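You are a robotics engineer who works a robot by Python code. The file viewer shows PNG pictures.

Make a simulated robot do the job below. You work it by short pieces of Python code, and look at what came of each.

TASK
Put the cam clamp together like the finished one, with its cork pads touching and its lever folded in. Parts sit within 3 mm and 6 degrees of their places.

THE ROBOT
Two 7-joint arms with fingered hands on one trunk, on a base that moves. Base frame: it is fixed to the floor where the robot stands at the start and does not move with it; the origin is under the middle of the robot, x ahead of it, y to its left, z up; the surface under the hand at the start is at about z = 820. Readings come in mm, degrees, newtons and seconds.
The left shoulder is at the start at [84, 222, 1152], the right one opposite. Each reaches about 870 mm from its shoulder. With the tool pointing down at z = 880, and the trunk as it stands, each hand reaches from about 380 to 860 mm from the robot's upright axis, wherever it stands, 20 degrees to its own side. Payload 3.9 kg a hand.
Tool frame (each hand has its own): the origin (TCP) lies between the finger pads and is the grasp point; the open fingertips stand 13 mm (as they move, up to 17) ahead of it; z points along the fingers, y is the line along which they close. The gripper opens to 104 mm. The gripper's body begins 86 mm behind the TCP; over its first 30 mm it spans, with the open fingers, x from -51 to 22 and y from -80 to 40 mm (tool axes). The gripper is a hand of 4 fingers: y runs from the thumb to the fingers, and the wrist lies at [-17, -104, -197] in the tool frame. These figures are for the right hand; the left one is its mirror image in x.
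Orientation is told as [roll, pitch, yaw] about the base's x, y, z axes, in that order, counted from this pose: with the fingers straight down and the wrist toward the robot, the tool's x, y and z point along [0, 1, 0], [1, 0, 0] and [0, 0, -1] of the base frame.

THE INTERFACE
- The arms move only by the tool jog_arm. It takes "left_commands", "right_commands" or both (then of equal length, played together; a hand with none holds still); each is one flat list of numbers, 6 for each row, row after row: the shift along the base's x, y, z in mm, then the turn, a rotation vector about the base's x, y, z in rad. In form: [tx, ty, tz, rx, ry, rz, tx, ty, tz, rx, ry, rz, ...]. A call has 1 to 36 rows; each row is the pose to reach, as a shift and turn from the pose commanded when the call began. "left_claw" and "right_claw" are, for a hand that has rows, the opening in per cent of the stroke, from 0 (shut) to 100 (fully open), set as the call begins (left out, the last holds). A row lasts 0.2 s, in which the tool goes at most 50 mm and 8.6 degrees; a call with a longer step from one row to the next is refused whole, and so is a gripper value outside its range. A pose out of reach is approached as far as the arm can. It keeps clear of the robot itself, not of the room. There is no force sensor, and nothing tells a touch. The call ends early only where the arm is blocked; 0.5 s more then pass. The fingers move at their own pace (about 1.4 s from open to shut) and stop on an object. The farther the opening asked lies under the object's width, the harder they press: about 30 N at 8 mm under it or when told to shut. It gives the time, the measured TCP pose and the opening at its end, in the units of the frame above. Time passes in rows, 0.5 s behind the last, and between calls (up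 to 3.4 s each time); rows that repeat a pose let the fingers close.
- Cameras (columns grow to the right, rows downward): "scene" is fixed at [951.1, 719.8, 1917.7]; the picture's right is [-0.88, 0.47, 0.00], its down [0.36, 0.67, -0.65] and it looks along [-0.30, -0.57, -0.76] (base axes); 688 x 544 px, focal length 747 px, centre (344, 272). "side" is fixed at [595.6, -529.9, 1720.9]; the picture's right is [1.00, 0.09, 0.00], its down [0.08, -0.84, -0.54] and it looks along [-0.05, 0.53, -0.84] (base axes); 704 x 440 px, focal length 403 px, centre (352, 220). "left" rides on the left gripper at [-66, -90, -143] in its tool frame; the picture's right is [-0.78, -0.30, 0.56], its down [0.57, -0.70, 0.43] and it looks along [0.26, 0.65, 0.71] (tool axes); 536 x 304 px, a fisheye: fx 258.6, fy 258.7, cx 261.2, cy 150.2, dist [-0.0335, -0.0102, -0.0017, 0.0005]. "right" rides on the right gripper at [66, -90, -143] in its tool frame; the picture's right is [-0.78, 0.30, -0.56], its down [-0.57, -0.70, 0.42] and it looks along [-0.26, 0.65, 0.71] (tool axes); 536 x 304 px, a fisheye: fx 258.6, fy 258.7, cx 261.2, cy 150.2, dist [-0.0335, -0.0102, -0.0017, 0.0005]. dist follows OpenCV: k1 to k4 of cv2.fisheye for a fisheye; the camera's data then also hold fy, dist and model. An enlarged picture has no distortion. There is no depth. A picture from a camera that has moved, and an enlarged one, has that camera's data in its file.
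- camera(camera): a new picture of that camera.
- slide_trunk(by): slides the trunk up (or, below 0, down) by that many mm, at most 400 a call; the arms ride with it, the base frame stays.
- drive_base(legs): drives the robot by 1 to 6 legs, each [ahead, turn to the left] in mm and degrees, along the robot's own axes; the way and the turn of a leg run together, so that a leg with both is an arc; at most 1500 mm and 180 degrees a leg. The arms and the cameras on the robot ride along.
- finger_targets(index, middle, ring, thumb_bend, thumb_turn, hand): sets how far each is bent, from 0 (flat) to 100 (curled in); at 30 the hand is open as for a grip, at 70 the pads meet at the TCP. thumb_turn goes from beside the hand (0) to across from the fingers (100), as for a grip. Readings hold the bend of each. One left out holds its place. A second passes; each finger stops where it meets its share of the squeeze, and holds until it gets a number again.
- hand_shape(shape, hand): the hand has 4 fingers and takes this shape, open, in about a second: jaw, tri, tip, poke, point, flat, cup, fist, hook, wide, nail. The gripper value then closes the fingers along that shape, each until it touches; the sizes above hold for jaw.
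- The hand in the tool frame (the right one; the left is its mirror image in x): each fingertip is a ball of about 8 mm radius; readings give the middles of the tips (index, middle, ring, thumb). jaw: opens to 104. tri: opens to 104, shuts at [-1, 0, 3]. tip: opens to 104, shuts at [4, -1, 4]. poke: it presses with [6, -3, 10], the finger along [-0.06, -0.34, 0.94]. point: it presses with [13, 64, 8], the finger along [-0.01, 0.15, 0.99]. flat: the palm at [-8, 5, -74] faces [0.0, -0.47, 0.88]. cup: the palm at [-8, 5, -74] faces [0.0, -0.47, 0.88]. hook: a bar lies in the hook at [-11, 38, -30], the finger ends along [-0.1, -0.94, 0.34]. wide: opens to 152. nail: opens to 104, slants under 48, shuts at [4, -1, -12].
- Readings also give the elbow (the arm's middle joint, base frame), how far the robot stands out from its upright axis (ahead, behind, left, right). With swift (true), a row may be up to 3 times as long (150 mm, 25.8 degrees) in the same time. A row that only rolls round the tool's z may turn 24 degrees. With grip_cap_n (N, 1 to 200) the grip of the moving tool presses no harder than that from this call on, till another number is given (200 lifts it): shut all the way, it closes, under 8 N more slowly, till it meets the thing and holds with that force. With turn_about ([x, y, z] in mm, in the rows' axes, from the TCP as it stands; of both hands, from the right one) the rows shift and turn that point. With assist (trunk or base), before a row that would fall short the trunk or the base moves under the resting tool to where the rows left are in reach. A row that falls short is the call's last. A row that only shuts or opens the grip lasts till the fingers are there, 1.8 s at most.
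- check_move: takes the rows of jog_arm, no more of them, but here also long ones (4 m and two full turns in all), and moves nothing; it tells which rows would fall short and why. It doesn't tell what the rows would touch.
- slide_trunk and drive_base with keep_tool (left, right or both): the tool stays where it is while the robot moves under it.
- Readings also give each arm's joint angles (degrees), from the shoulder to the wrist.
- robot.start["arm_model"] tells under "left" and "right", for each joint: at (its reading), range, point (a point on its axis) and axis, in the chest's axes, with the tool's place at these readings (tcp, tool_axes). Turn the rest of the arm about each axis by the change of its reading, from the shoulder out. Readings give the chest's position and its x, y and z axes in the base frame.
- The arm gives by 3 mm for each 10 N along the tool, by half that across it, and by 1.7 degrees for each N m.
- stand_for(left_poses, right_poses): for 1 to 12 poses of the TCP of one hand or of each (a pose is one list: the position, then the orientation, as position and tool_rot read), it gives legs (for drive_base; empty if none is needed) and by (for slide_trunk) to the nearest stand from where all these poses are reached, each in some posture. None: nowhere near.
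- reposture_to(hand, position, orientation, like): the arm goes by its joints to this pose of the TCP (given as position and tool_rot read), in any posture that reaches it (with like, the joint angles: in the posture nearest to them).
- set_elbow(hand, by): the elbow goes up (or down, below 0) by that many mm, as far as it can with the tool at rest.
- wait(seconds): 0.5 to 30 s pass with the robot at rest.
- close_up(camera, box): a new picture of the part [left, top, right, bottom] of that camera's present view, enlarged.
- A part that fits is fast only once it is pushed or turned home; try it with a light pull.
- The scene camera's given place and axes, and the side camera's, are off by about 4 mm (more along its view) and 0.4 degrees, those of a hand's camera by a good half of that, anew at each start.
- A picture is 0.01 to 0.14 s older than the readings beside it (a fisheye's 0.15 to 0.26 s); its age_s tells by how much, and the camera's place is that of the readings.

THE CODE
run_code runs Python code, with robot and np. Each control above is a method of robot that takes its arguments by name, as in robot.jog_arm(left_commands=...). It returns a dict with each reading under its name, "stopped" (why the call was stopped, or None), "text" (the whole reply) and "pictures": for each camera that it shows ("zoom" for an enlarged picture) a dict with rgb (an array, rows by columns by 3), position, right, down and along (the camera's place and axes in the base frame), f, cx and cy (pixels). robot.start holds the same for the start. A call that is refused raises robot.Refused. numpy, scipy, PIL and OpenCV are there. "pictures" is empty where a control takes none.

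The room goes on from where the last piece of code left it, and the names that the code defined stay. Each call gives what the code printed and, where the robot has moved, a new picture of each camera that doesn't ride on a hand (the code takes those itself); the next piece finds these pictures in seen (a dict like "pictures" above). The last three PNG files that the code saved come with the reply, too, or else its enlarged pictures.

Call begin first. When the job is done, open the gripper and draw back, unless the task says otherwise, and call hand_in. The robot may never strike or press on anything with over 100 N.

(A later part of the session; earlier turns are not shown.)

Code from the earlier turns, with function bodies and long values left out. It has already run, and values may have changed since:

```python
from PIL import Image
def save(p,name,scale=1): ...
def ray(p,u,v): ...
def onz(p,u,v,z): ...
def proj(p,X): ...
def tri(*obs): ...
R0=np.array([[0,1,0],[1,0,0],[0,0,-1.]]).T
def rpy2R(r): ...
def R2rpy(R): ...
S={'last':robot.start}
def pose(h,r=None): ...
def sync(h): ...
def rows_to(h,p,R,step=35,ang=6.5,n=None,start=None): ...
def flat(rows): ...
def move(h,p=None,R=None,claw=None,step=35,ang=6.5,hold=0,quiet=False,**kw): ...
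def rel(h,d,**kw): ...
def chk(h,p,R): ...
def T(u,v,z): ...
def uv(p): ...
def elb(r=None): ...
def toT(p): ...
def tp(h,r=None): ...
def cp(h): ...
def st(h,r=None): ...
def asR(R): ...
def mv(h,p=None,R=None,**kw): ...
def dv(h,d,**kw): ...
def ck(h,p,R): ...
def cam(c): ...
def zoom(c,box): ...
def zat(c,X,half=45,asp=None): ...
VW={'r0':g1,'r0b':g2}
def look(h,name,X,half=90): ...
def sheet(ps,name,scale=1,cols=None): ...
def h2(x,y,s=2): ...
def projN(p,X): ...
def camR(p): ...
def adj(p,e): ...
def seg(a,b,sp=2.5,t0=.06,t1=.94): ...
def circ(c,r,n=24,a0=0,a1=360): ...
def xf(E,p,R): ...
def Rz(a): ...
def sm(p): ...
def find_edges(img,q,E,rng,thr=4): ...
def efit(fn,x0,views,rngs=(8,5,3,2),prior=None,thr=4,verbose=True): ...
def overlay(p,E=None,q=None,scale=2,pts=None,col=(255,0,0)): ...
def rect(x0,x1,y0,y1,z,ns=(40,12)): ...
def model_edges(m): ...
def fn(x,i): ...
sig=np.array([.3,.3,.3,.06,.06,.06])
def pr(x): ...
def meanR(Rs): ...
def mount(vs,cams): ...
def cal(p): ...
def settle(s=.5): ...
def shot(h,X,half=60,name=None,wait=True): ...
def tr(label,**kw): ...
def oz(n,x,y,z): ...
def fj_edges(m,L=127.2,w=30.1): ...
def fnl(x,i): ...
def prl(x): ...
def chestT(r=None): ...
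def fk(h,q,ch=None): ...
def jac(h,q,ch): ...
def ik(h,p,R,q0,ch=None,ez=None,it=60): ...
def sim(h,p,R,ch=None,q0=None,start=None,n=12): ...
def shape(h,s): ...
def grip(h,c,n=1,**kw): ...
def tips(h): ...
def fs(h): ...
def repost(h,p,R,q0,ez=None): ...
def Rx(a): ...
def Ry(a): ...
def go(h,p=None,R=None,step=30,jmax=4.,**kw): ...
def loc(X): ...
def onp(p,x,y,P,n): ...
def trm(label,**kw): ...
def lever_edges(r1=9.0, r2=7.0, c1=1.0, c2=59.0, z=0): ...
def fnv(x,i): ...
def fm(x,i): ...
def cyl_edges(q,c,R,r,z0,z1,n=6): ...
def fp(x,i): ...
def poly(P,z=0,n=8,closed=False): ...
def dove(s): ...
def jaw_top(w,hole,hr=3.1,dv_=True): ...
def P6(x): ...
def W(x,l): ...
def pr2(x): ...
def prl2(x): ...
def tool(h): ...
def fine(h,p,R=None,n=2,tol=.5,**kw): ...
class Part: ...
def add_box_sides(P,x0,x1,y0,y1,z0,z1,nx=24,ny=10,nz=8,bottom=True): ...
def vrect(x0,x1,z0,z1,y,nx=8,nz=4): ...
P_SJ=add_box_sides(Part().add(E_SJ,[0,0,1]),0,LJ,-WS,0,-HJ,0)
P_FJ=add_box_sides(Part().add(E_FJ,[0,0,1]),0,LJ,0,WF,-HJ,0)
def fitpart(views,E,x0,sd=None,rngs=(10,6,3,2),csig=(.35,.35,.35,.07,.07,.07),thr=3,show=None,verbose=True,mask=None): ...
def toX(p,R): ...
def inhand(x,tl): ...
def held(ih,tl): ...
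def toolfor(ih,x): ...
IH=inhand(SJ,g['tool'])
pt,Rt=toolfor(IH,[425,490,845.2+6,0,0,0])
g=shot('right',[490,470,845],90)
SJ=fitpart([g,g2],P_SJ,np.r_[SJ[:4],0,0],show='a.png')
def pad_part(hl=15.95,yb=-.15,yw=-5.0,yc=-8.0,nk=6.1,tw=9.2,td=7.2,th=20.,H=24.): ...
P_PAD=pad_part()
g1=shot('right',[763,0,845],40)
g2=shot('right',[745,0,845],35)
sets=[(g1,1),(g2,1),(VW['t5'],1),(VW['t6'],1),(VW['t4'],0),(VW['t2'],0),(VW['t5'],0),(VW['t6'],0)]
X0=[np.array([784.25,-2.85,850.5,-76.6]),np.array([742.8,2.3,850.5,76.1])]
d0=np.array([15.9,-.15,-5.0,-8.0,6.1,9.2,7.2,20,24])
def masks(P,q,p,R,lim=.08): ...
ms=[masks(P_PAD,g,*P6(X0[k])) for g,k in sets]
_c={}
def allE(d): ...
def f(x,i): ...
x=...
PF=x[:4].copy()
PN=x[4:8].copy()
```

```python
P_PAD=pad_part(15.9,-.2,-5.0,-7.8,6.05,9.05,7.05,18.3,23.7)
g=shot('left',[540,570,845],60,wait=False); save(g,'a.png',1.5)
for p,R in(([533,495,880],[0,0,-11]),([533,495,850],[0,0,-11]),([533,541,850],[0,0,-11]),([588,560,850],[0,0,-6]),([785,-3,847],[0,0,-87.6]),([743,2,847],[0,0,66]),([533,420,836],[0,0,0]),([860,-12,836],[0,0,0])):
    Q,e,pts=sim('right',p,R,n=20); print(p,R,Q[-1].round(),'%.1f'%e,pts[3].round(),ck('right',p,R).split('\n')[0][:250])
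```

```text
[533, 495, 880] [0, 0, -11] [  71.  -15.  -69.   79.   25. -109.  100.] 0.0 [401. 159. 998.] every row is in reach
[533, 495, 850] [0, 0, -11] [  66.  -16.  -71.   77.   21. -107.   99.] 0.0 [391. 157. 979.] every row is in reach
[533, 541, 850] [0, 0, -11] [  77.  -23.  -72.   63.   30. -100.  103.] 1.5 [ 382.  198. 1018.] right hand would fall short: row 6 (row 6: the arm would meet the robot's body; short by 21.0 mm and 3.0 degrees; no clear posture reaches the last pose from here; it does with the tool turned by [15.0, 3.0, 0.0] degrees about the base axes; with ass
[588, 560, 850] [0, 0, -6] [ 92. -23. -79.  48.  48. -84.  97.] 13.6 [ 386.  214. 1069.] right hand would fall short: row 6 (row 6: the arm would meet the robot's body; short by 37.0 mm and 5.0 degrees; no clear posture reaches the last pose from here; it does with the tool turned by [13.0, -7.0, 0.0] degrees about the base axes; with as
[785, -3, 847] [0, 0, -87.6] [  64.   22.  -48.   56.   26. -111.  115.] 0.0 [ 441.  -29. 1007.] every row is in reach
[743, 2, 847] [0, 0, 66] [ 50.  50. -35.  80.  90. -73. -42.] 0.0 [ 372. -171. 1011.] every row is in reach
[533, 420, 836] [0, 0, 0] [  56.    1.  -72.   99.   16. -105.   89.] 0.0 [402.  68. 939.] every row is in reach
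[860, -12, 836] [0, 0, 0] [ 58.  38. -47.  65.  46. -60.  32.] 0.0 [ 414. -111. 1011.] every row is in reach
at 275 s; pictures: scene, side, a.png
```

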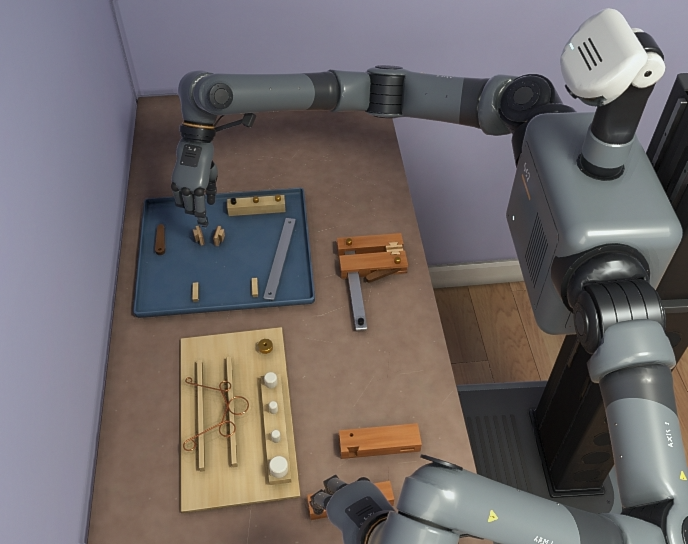

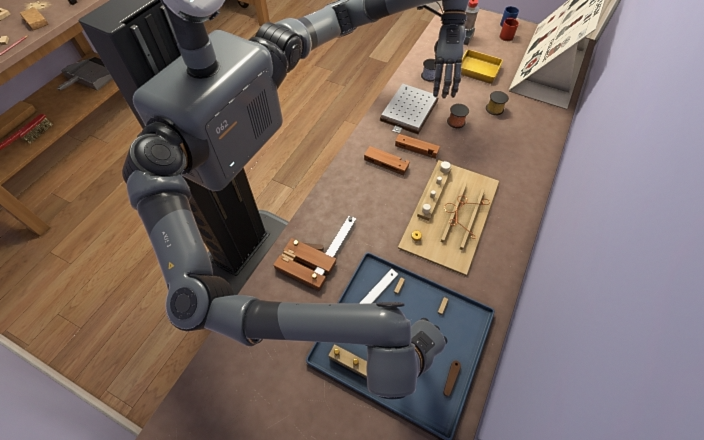

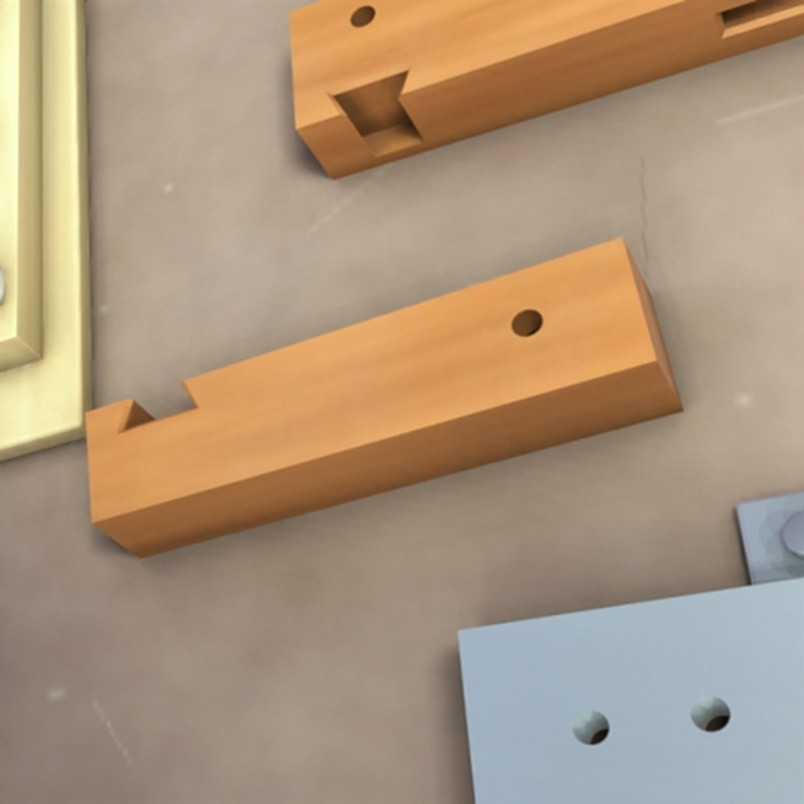

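```python
go('right',[700,30,1010],Rz(50)@R0,step=20)
def drive(legs):
    r=robot.drive_base(legs=legs); S['last']=r; b=r['robot x, y, heading']
    sync('left');sync('right'); print(r['stopped'],'base uv',uv(np.array([b[0],b[1],0]))[:2],'heading',b[2]+22.3); return uv(np.array([b[0],b[1],0]))[:2],b[2]+22.3
drive([[-70,0],[0,-28],[-265,0],[0,30]])
b=S['last']['robot x, y, heading']; u0=uv(np.array([b[0],b[1],0]))[0]
drive([[float(70-u0),0]]); st('left'); st('right')
```

```text
right pos [ 699.16   26.7  1011.4 ] rot [ 0.1  0.1 49.9] w 42.6 | cmd [ 700.   30. 1010.] [ 0.  0. 50.] | J [ 56  62 -29 102  89 -79  -7] elb [ 352. -204. 1069.] | stop None t 277.4
None base uv [-198.14  381.12] heading -0.3999999999999986
None base uv [ 63.37 376.51] heading -1.5
left pos [504.88 824.01 989.9 ] rot [  0.   -0.1 -64.1] w 103.8 | cmd [504.88 824.01 989.9 ] [  0.   -0.1 -64.1] | J [ -4  74  34 105 112 -99 -46] elb [ 158.  882. 1035.] | stop None t 285.6
right pos [ 676.    174.35 1011.1 ] rot [ 0.2  0.  51.3] w 42.6 | cmd [ 676.    174.35 1011.1 ] [ 0.2  0.  51.3] | J [ 56  62 -29 101  90 -79  -8] elb [ 337.  -62. 1068.] | stop None t 285.6
at 286 s; pictures: scene, side
```

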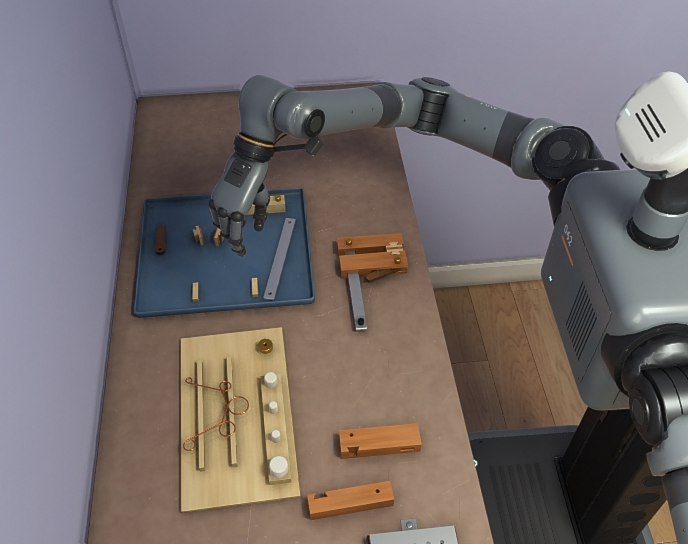

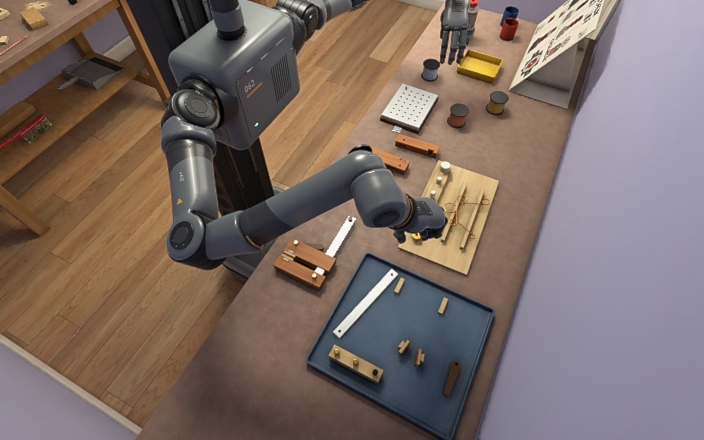

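```python
a=onz(g,624/1.5,237/1.5,845); b=onz(g,87/1.5,411/1.5,845); print(a,b)
FJ=np.r_[a,np.degrees(np.arctan2(*(b-a)[1::-1]))]
FJ=fitpart([g],P_FJ,FJ); print(FJ)
print('peg board',oz(g,458*4/3,631*4/3,850),oz(g,738*4/3,505*4/3,826),oz(g,750*4/3,583*4/3,826),'wood board corner',oz(g,84*4/3,425*4/3,830))
shape('left','tri')
RLg=Rz(FJ[3]-90)@R0
go('left',W(FJ,[62,15,120]),RLg,claw=50,step=20)
g1=shot('left',W(FJ,[62,15,0]),70)
go('left',W(FJ,[62,15,50]),RLg,step=15)
g2=shot('left',W(FJ,[62,15,0]),90)
FJ=fitpart([g1,g2],P_FJ,FJ,show='a.png'); print(FJ); fs('left')
for p,R in(([785,-3,847],[0,0,-87.6]),([743,2,847],[0,0,66]),([860,-12,836],[0,-12,0])):
    Q,e,pts=sim('right',p,R,n=20); print(p,R,Q[-1].round(),'%.1f'%e,pts[3].round(),ck('right',p,R).split('\n')[0][:250])
```

```text
[482.93 547.77 845.  ] [608.96 556.82 845.  ]
 view 0 n 187 / 189 med px 0.07;
[483.37 546.98 844.11   4.28]
peg board [523.4  628.04 850.  ] [474.05 602.   826.  ] [474.66 618.08 826.  ] wood board corner [618.61 551.3  830.  ]
left pos [546.3  563.33 965.3 ] rot [ -0.1   0.  -85.8] w 50.9 | cmd [544.08 566.57 964.11] [  0.     0.   -85.72] | J [ 32  68 -10 121 108 -86 -33] elb [ 281.  848. 1028.] | stop None t 290.1
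left pos [545.89 565.65 892.2 ] rot [ -0.2  -0.1 -85.8] w 50.9 | cmd [544.08 566.57 894.11] [  0.     0.   -85.72] | J [ 24  66 -14 122 101 -81 -38] elb [ 262.  847. 1005.] | stop None t 291.9
 view 0 n 158 / 174 med px 0.08; view 1 n 138 / 174 med px 0.10;
[483.63 546.49 844.74   4.31]
left tri w 50.9 bend [50.0, 50.0, 95.0, 52.0, 100.0] tips [[-10.1, 32.9, 4.4], [10.7, 33.3, 3.3], [30.1, -6.8, -54.2], [0.1, -34.0, 3.1]]
[785, -3, 847] [0, 0, -87.6] [ 66.  34. -53.  46.  34. -98. 105.] 0.0 [ 415.   62. 1034.] every row is in reach
[743, 2, 847] [0, 0, 66] [ 58.  50. -32.  49.  95. -83. -66.] 0.0 [ 372.  -21. 1043.] every row is in reach
[860, -12, 836] [0, -12, 0] [ 52.  46. -40.  57.  51. -42.  17.] 0.0 [ 366.  -11. 1005.] every row is in reach
at 292 s; pictures: scene, side, a.png
```

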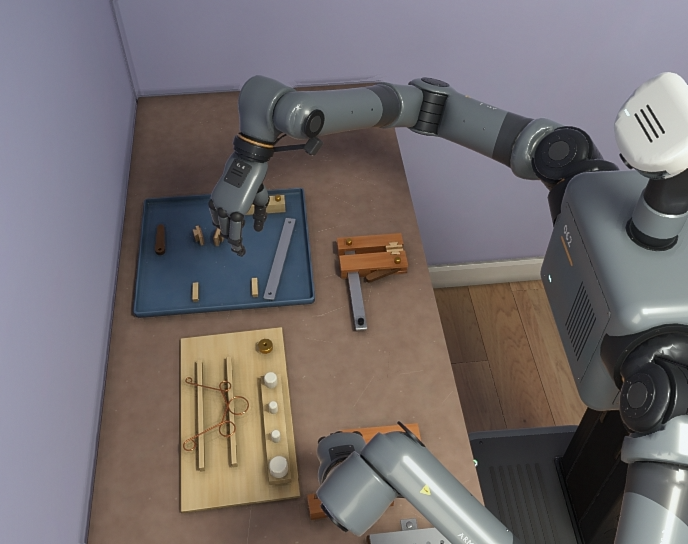

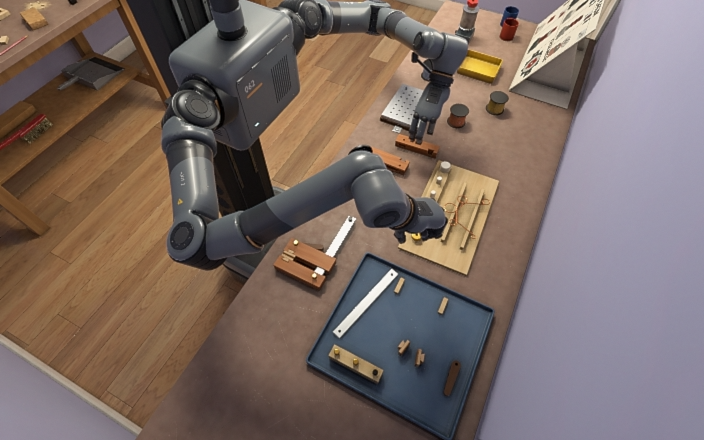

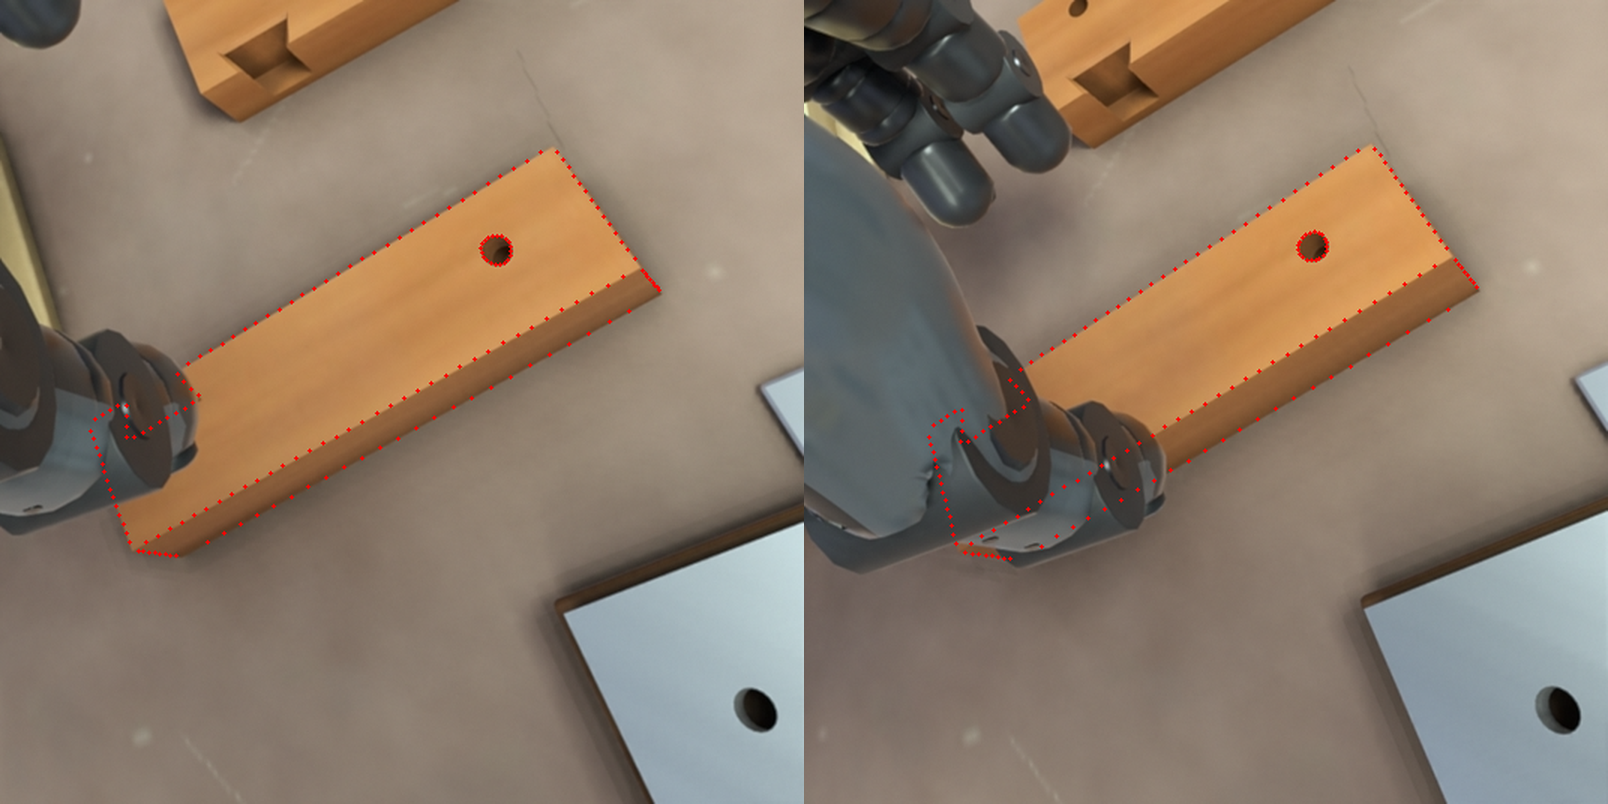

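```python
fine('left',W(FJ,[62,15,12]),Rz(FJ[3]-90)@R0,step=10)
fine('left',W(FJ,[62,15,-7]),step=6)
grip('left',0,n=2,grip_cap_n=12); fs('left')
dv('left',[0,0,10],step=4)
g=shot('left',W(FJ,[45,15,10]),90); x=fitpart([g],P_FJ,np.r_[FJ,0,0]+[0,0,10,0,0,0]); print(x); IHL=inhand(x,g['tool'])
pt,Rt=toolfor(IHL,[425,538,844.8+8,0,0,0]); fine('left',pt,Rt,step=10)
g=shot('left',W([425,538,852,0],[45,15,0]),90); x=fitpart([g],P_FJ,held(IHL,g['tool'])); print(x)
dv('left',[0,0,844.7-x[2]-.3],step=2)
grip('left',48,n=2); dv('left',[0,0,80],step=10)
g=shot('left',W([425,538,845,0],[55,15,0]),80); FJ=fitpart([g],P_FJ,[425,538,844.8,0],show='a.png'); print(FJ)
```

```text
left at [544.46 565.94 856.34] [ -0.06   0.06 -85.74] want [544.33 566.11 856.74]
left at [544.67 567.24 838.27] [ -0.07   0.03 -85.78] want [544.33 566.11 837.74]
left tri w 25.0 bend [60.0, 60.0, 97.0, 60.0, 100.0] tips [[-8.7, 20.4, 4.5], [10.3, 20.4, 3.9], [29.8, -6.9, -58.5], [0.6, -20.8, 2.5]]
left pos [545.74 567.32 847.4 ] rot [ -0.1   0.  -85.8] w 24.4 | cmd [543.69 568.26 848.37] [  0.     0.   -85.69] | J [ 21  65 -17 121  97 -77 -41] elb [253. 848. 992.] | stop None t 299.0
 view 0 n 122 / 174 med px 0.06;
[484.09 548.94 853.37   4.21   0.78  -0.93]
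left at [486.58 551.83 845.86] [ -1.37  -0.48 -90.02] want [486.68 552.26 845.75]
 view 0 n 121 / 174 med px 0.06;
[425.18 537.67 852.89  -0.06   0.23   0.28]
left pos [486.98 550.89 838.2 ] rot [ -1.4  -0.5 -90. ] w 24.5 | cmd [487.42 552.64 838.43] [ -1.09  -0.72 -89.96] | J [ 13  68 -14 130  98 -75 -42] elb [221. 859. 991.] | stop None t 304.6
left pos [487.84 552.22 918.2 ] rot [ -1.4  -0.4 -90. ] w 49.6 | cmd [487.42 552.64 918.43] [ -1.09  -0.72 -89.96] | J [ 19  70  -7 132 108 -81 -35] elb [ 236.  861. 1013.] | stop None t 308.4
 view 0 n 151 / 174 med px 0.08;
[425.31 537.62 844.73   1.07]
at 309 s; pictures: scene, side, a.png
```

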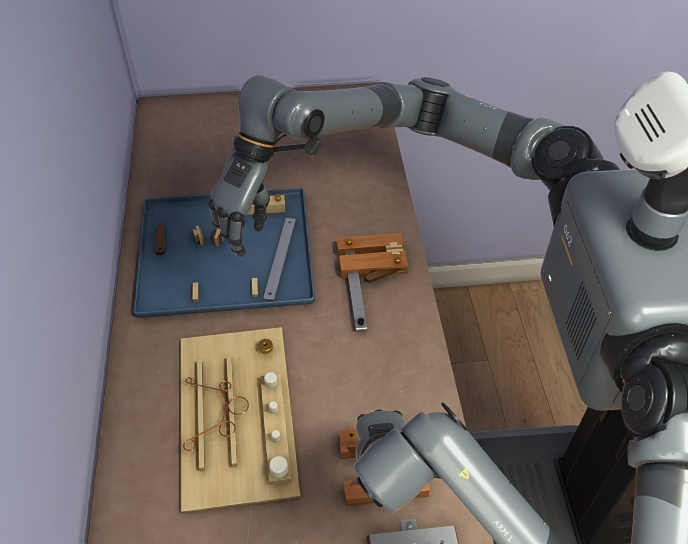

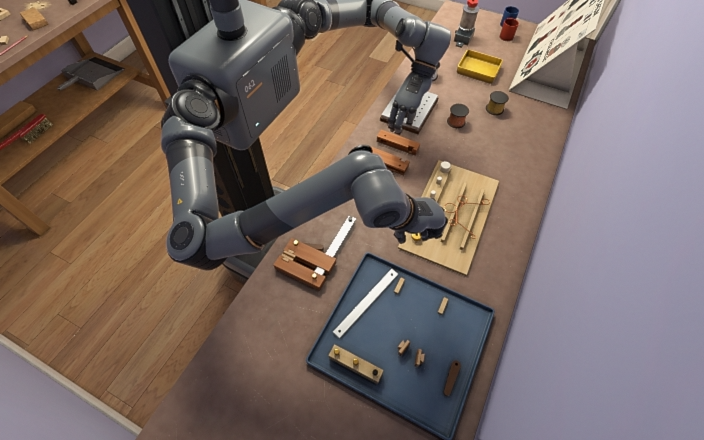

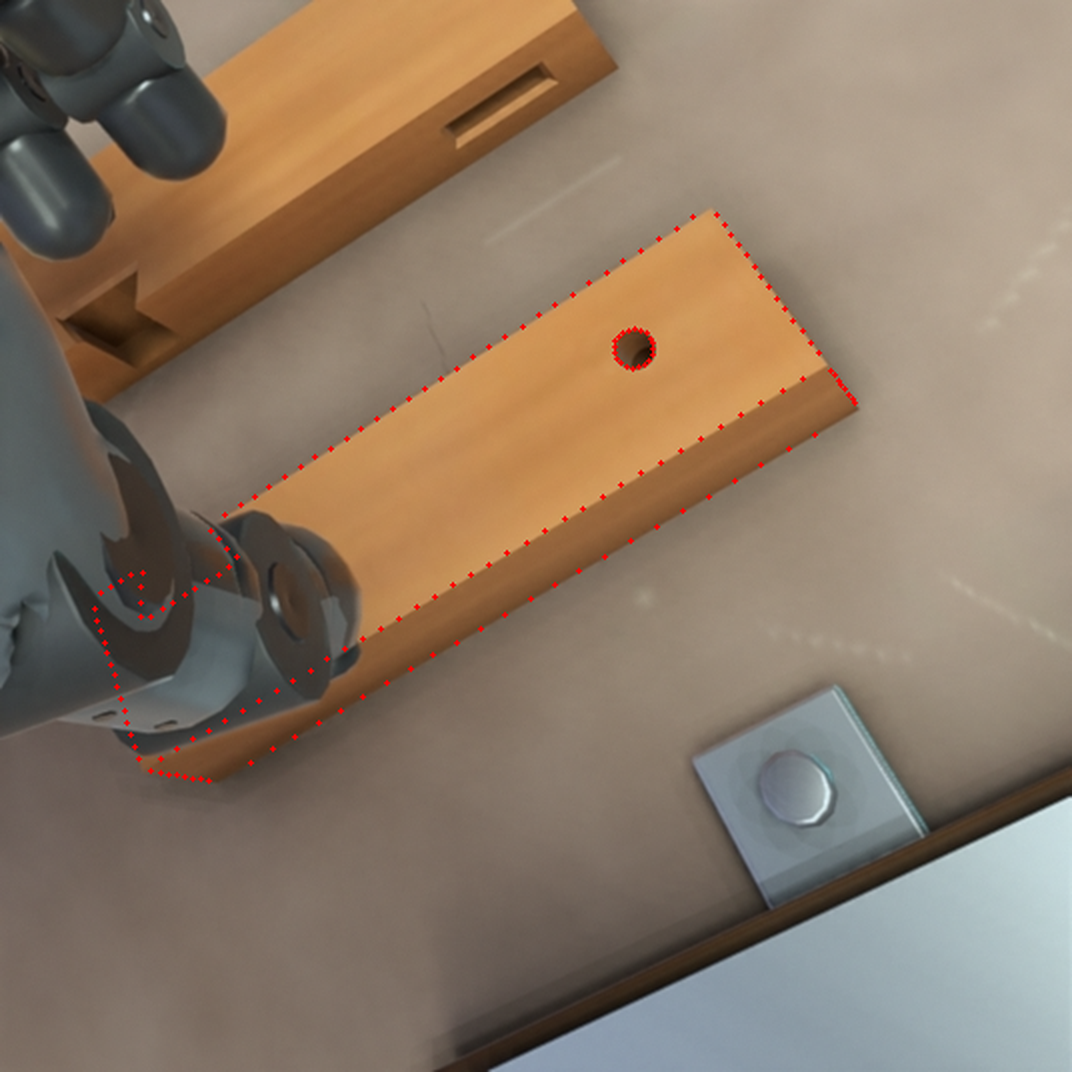

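```python
go('left',[600,700,960],[0,0,-95],step=20)
PC=np.array([4.5,-.5,3.3]); PA=10.8
def pinch_pose(X,axis_deg,c=PC,a=PA):
    R=Rz(axis_deg-a)@R0; return np.array(X)-R@c,R
pt,Rt=pinch_pose(W(PN,[0,-3.6,-6.5]),PN[3])
go('right',pt+[0,0,60],Rt,step=25)
g1=shot('right',W(PN,[0,0,-10]),35)
go('right',pt+[0,0,25],Rt,step=12)
g2=shot('right',W(PN,[0,0,-10]),45)
PN=fitpart([g1,g2],P_PAD,PN,sd=[5,5,.4,5],rngs=(14,8,5,3,2),show='a.png'); print(PN); fs('right')
```

```text
left pos [600.28 696.58 957.5 ] rot [ -0.3   0.2 -94.9] w 49.6 | cmd [600. 700. 960.] [  0.   0. -95.] | J [  37   67  -10   93  111 -103  -61] elb [ 296.  838. 1040.] | stop None t 311.6
right pos [752.37  -1.31 907.3 ] rot [ 0.1  0.1 66.1] w 42.6 | cmd [750.54   0.14 907.16] [ 0.    0.   65.98] | J [ 66  50 -30  44  94 -89 -65] elb [ 383.   -9. 1072.] | stop None t 317.7
right pos [750.3   -1.29 871.3 ] rot [ 0.1  0.1 66. ] w 42.6 | cmd [750.54   0.14 872.16] [ 0.    0.   65.98] | J [ 63  48 -30  42  93 -86 -68] elb [ 383.   -5. 1060.] | stop None t 320.2
 view 0 n 117 / 118 med px 0.18; view 1 n 114 / 118 med px 0.26;
[743.12   1.83 849.44  76.64]
right tip w 42.6 bend [54.0, 93.0, 95.0, 54.0, 100.0] tips [[9.1, 27.8, 3.2], [-11.3, -4.1, -44.9], [-29.7, -5.9, -54.5], [-0.9, -29.3, 3.8]]
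at 321 s; pictures: scene, side, a.png
```

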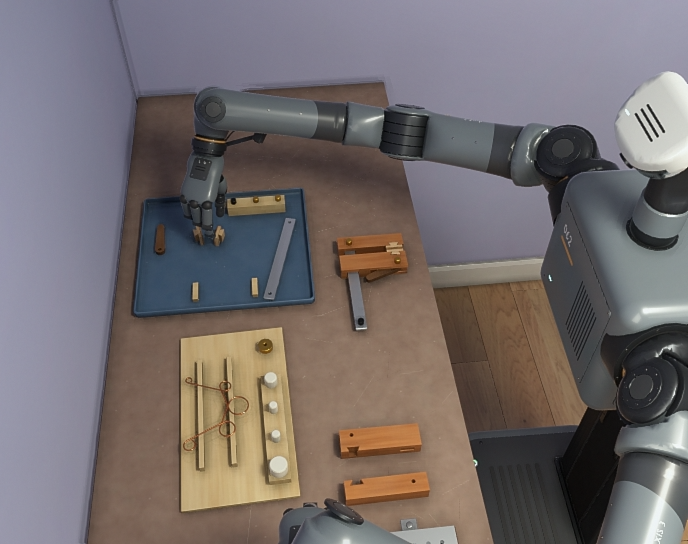

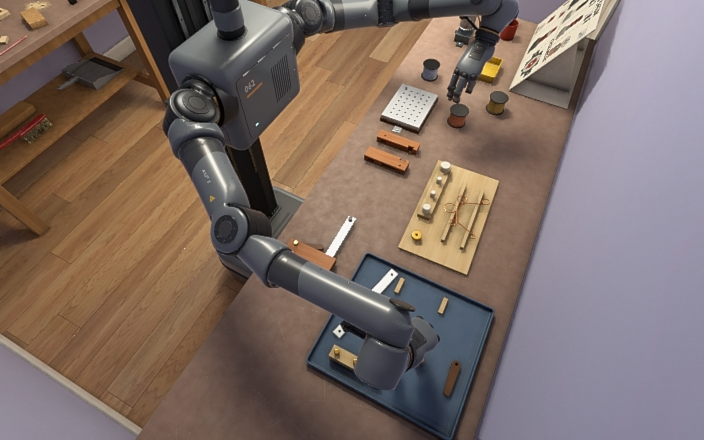

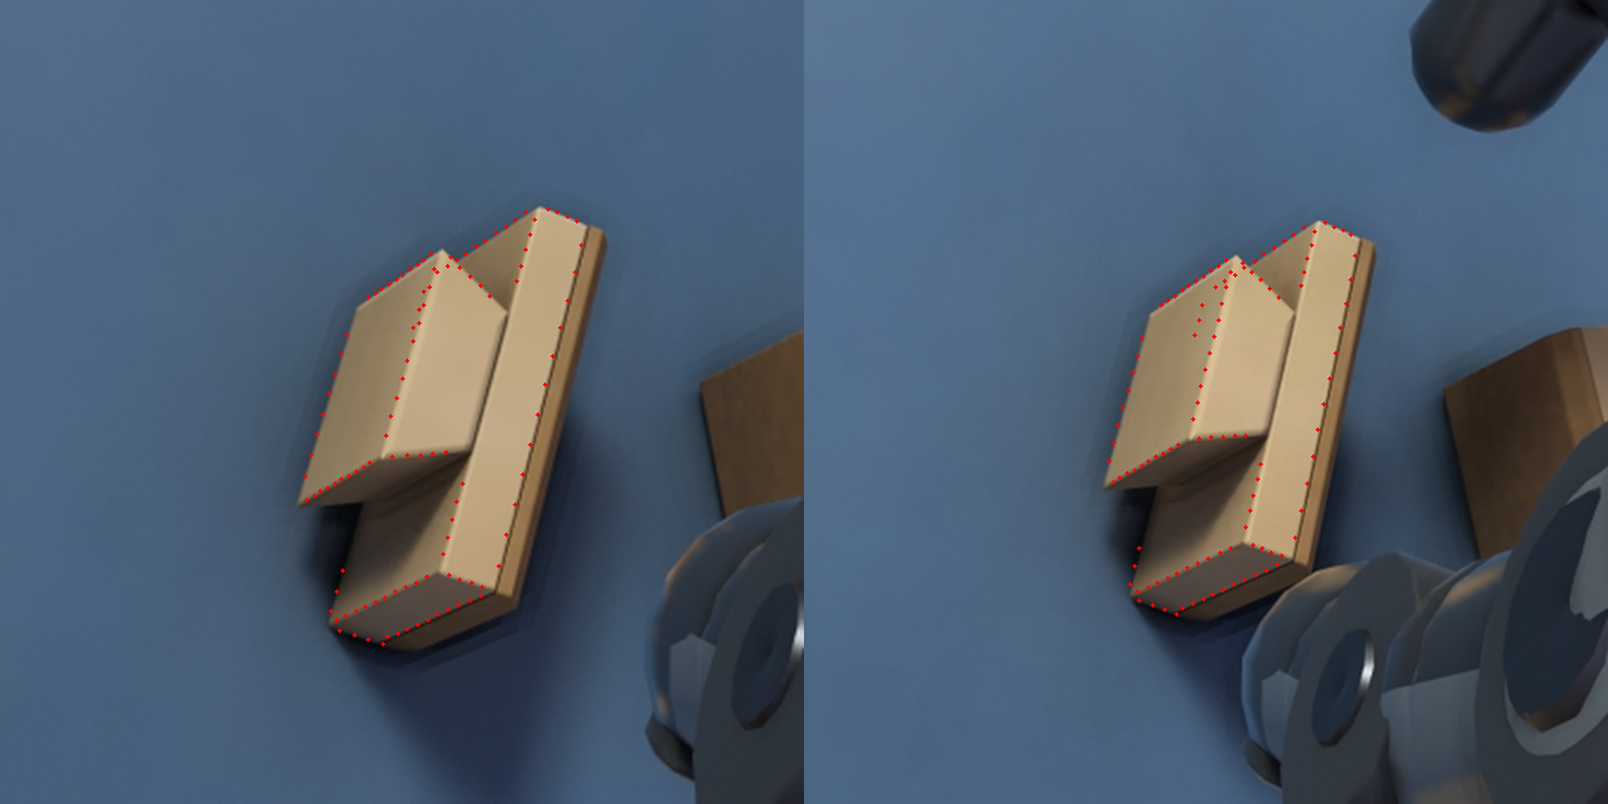

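```python
def ball(q,c,r=8.,n=30):
    w=q['position']-c; d=np.linalg.norm(w); w/=d; a=np.cross(w,[0,0,1.]); a/=np.linalg.norm(a); b=np.cross(w,a); k=r/d
    t=np.linspace(0,2*np.pi,n,endpoint=False)[:,None]
    return np.c_[c+r*k*w+r*np.sqrt(1-k*k)*(np.cos(t)*a+np.sin(t)*b),-np.sin(t)*a+np.cos(t)*b]
def tipsW(h,tl=None):
    p,R=tl or tool(h); return tips(h)@R.T+p
def inl(x,X): p,R=P6(x); return (np.array(X)-p)@R
PN[2]=850.2; PN[:2]=[742.9,2.1]
pt,Rt=pinch_pose(W(PN,[0,-3.6,-6.5]),PN[3])
fine('right',pt+[0,0,14],Rt,step=6); fine('right',pt,Rt,step=4)
g=shot('right',W(PN,[0,0,-8]),60); x=fitpart([g],P_PAD,PN,sd=[5,5,.2,5],rngs=(8,5,3,2)); print(x)
tw=tipsW('right',g['tool']); print(inl(x,tw))
Image.fromarray(overlay(g,np.r_[ball(g,tw[0]),ball(g,tw[3])])).save('a.png'); save(zat('scene',W(PN,[0,0,0]),30),'b.png',1.2)
```

```text
right at [750.7   -0.89 860.7 ] [ 0.05  0.06 65.99] want [750.71  -0.12 861.  ]
right at [750.72  -0.41 846.77] [ 0.07  0.12 65.96] want [750.71  -0.12 847.  ]
 view 0 n 112 / 118 med px 0.21;
[743.02   1.85 850.    76.71]
[[ 28.73  -4.18  -6.49]
 [ -6.33 -18.36  41.65]
 [-11.51 -36.11  51.23]
 [-29.23  -3.35  -6.98]]
at 326 s; pictures: scene, side, a.png, b.png
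```

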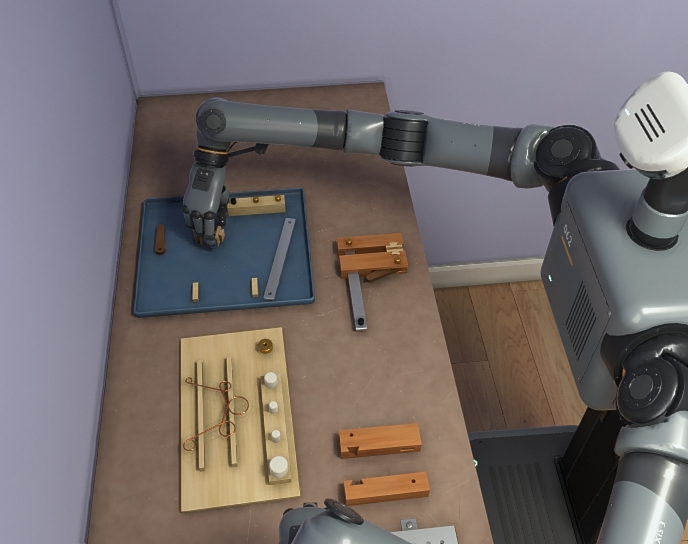

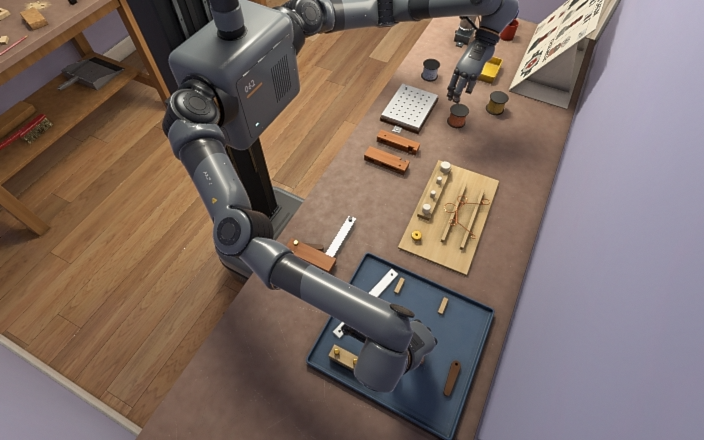

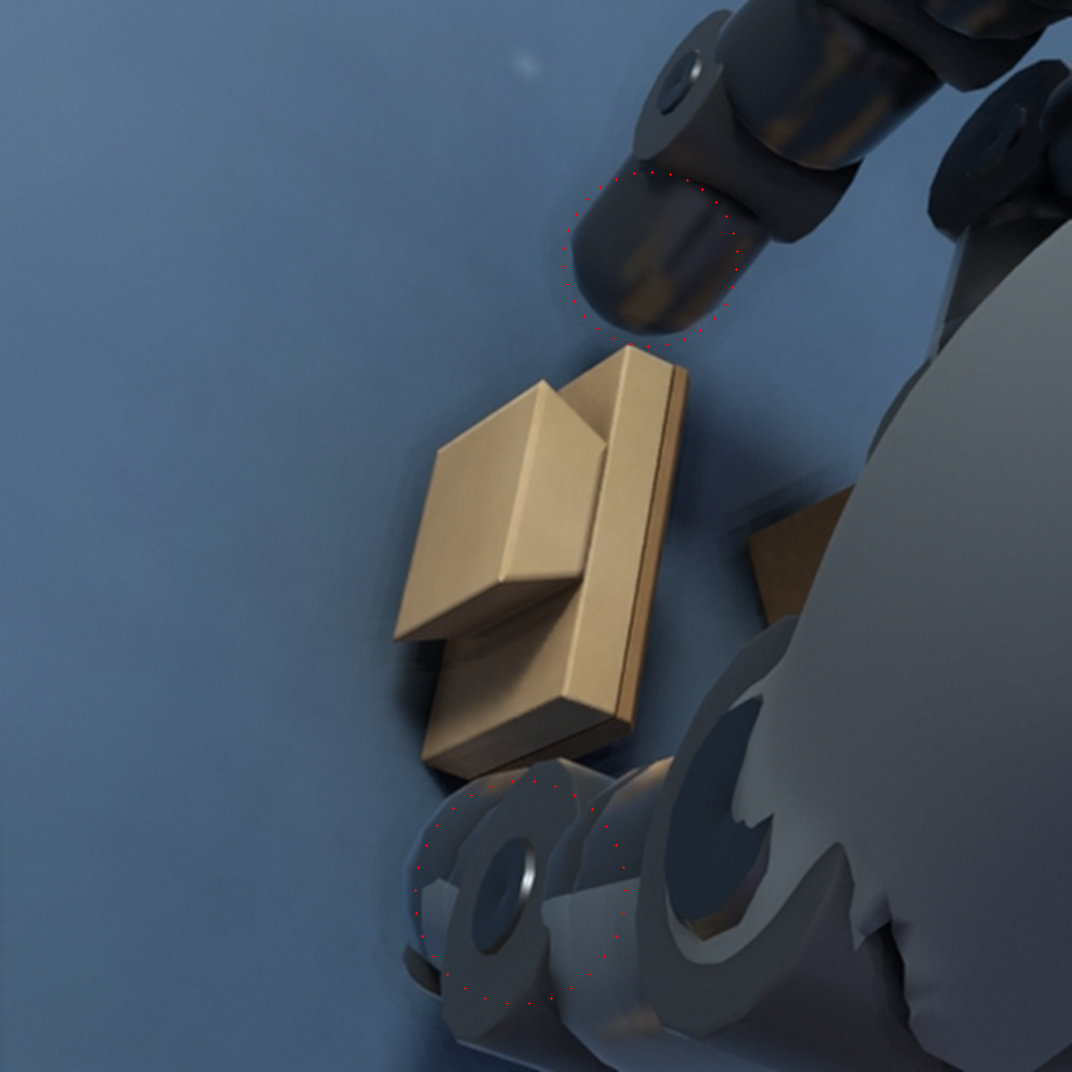

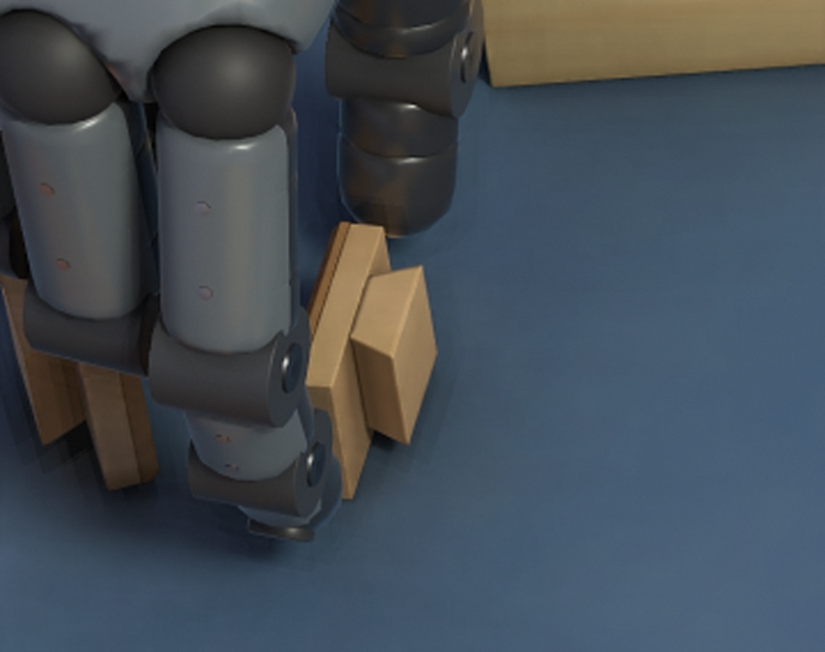

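```python
grip('right',0,n=1,grip_cap_n=6); settle(1); fs('right')
g=shot('right',W(PN,[0,0,-8]),50); x=fitpart([g],P_PAD,np.r_[PN,0,0],sd=[5,5,1,5,5,5],rngs=(14,8,5,3,2)); print(x); o=S['ov']
dv('right',[0,0,30],step=5)
g=shot('right',W(PN,[0,0,22]),50); x=fitpart([g],P_PAD,x+[0,0,30,0,0,0],sd=[5,5,1,5,5,5],rngs=(14,8,5,3,2)); print(x); sheet(o+S['ov'],'a.png',1.5)
IH=inhand(x,g['tool']); fs('right')
```

```text
right tip w 28.0 bend [60.0, 100.0, 100.0, 58.0, 100.0] tips [[8.9, 19.9, 4.5], [-10.6, -2.9, -57.0], [-29.7, -5.3, -64.6], [-0.3, -23.7, 1.9]]
 view 0 n 90 / 118 med px 0.19;
[743.49   1.32 849.78  78.38  -0.59   1.32]
right pos [749.41   1.69 877.1 ] rot [ 0.1  0.1 66. ] w 28.0 | cmd [750.14   1.33 876.64] [ 0.    0.   65.84] | J [ 62  49 -29  45  92 -86 -66] elb [ 383.  -10. 1060.] | stop None t 330.4
 view 0 n 88 / 118 med px 0.20;
[743.17   2.3  880.44  78.48  -0.68   1.18]
right tip w 28.0 bend [60.0, 100.0, 100.0, 58.0, 100.0] tips [[8.9, 19.9, 4.5], [-11.5, -2.5, -56.6], [-29.7, -5.3, -64.6], [-0.3, -23.7, 1.9]]
at 331 s; pictures: scene, side, a.png
```

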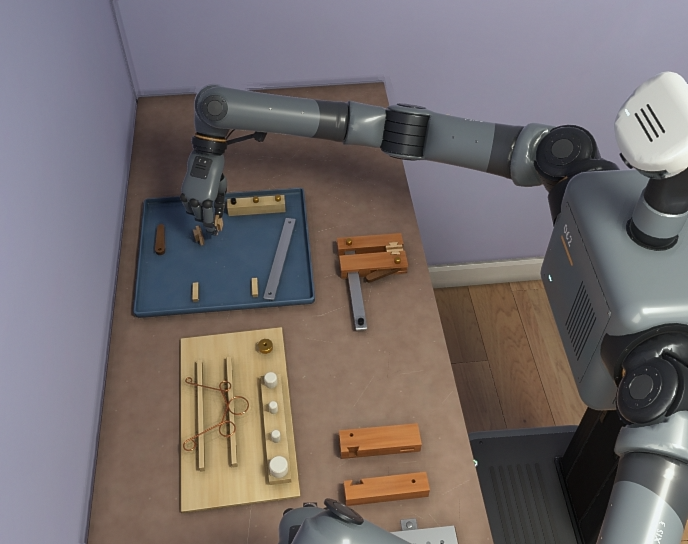

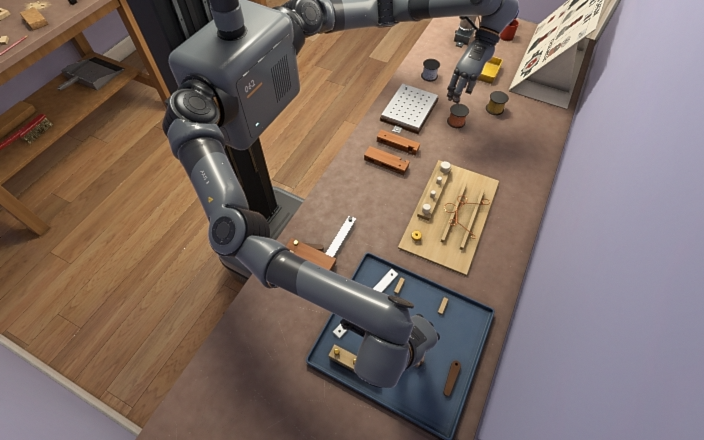

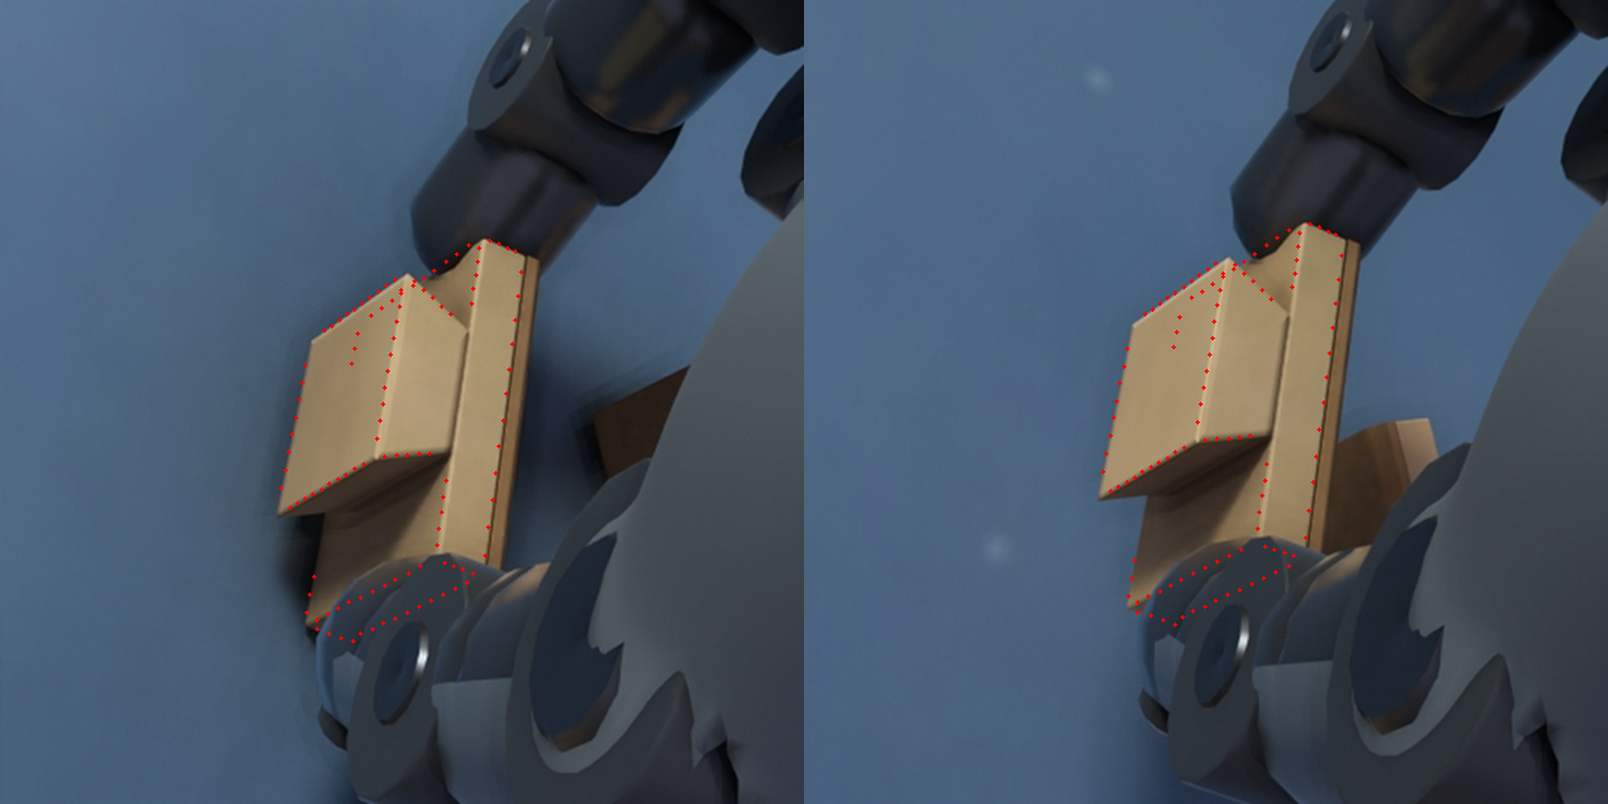

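```python
def fitmulti(views,objs,rngs=(10,6,3,2),csig=(.4,.4,.4,.08,.08,.08),thr=3,show=None,verbose=True,scale=None):
    """objs: list of (model, x0, sd); model: Part, array, or callable(q,p,R)"""
    x0=np.concatenate([np.array(o[1],float) for o in objs]); sd=np.concatenate([np.array(o[2],float) for o in objs]); n=len(x0); cs=np.array(csig)
    ix=np.cumsum([0]+[len(o[1]) for o in objs])
    Es=[[o[0].vis(g,*P6(o[1])) if isinstance(o[0],Part) else o[0] for o in objs] for g in views]
    def f(x,i):
        q=adj(views[i],x[n+6*i:n+6*i+6]); o=[]
        for k,E in enumerate(Es[i]):
            p,R=P6(x[ix[k]:ix[k+1]]); o.append(E(q,p,R) if callable(E) else xf(E,p,R))
        return q,np.vstack(o)
    x=efit(f,np.r_[x0,np.zeros(6*len(views))],views,rngs=rngs,prior=lambda x:np.r_[(x[:n]-x0)/sd,(x[n:].reshape(-1,6)/cs).ravel()]*.5,thr=thr,verbose=verbose)
    S['ov']=[overlay(views[i],f(x,i)[1],f(x,i)[0],1.5) for i in range(len(views))]; S['cams']=[f(x,i)[0] for i in range(len(views))]
    if show: sheet(S['ov'],show,1,min(2,len(views)))
    return [x[ix[k]:ix[k+1]].copy() for k in range(len(objs))]
def relx(a,b):
    pa,Ra=P6(a); pb,Rb=P6(b); return toX(Ra.T@(pb-pa),Ra.T@Rb)
def compx(a,l):
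    pa,Ra=P6(a); pl,Rl=P6(l); return toX(pa+Ra@pl,Ra@Rl)
dv('right',[0,0,75],step=15)
go('right',[600,250,960],Rz(25)@R0,step=25)
pt,Rt=toolfor(IH,compx(FJ,[108,0,80,0,0,0])); go('right',pt,Rt,step=25)
pt,Rt=toolfor(IH,compx(FJ,[108,0,34,0,0,0])); fine('right',pt,Rt,step=10)
c=W(FJ,[103,3,10])
g1=shot('right',c,65); g2=shot('left',c,35,wait=False)
FJ,PD_=fitmulti([g1,g2],[(P_FJ,FJ,[3,3,.5,2]),(P_PAD,held(IH,g1['tool']),[3,3,3,5,5,5])],rngs=(14,8,5,3,2),show='a.png'); print(FJ,relx(FJ,PD_))
```

```text
right pos [751.38   0.56 952.9 ] rot [ 0.1  0.  66. ] w 28.1 | cmd [750.14   1.33 951.64] [ 0.    0.   65.84] | J [ 70  51 -31  44  95 -92 -63] elb [ 386.   -8. 1095.] | stop None t 332.3
right pos [599.61 249.92 958.4 ] rot [-0.1  0.  24.9] w 28.1 | cmd [600. 250. 960.] [ 0.  0. 25.] | J [ 47  63 -37 130  60 -78  42] elb [ 315.  -76. 1043.] | stop None t 343.7
right pos [533.76 529.33 921.9 ] rot [  0.9  -0.7 -11.3] w 28.1 | cmd [533.56 532.31 921.62] [  0.98  -0.92 -11.38] | J [  86   16  -76  107   50 -104  114] elb [ 440.  179. 1094.] | stop None t 348.3
right at [532.88 531.72 875.33] [  1.01  -0.72 -11.27] want [533.56 532.31 875.62]
 view 0 n 178 / 292 med px 0.12; view 1 n 182 / 278 med px 0.10;
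[426.39 536.45 844.25   0.93] [105.47   1.22  32.91   0.71  -0.34  -0.71]
at 351 s; pictures: scene, side, a.png
```

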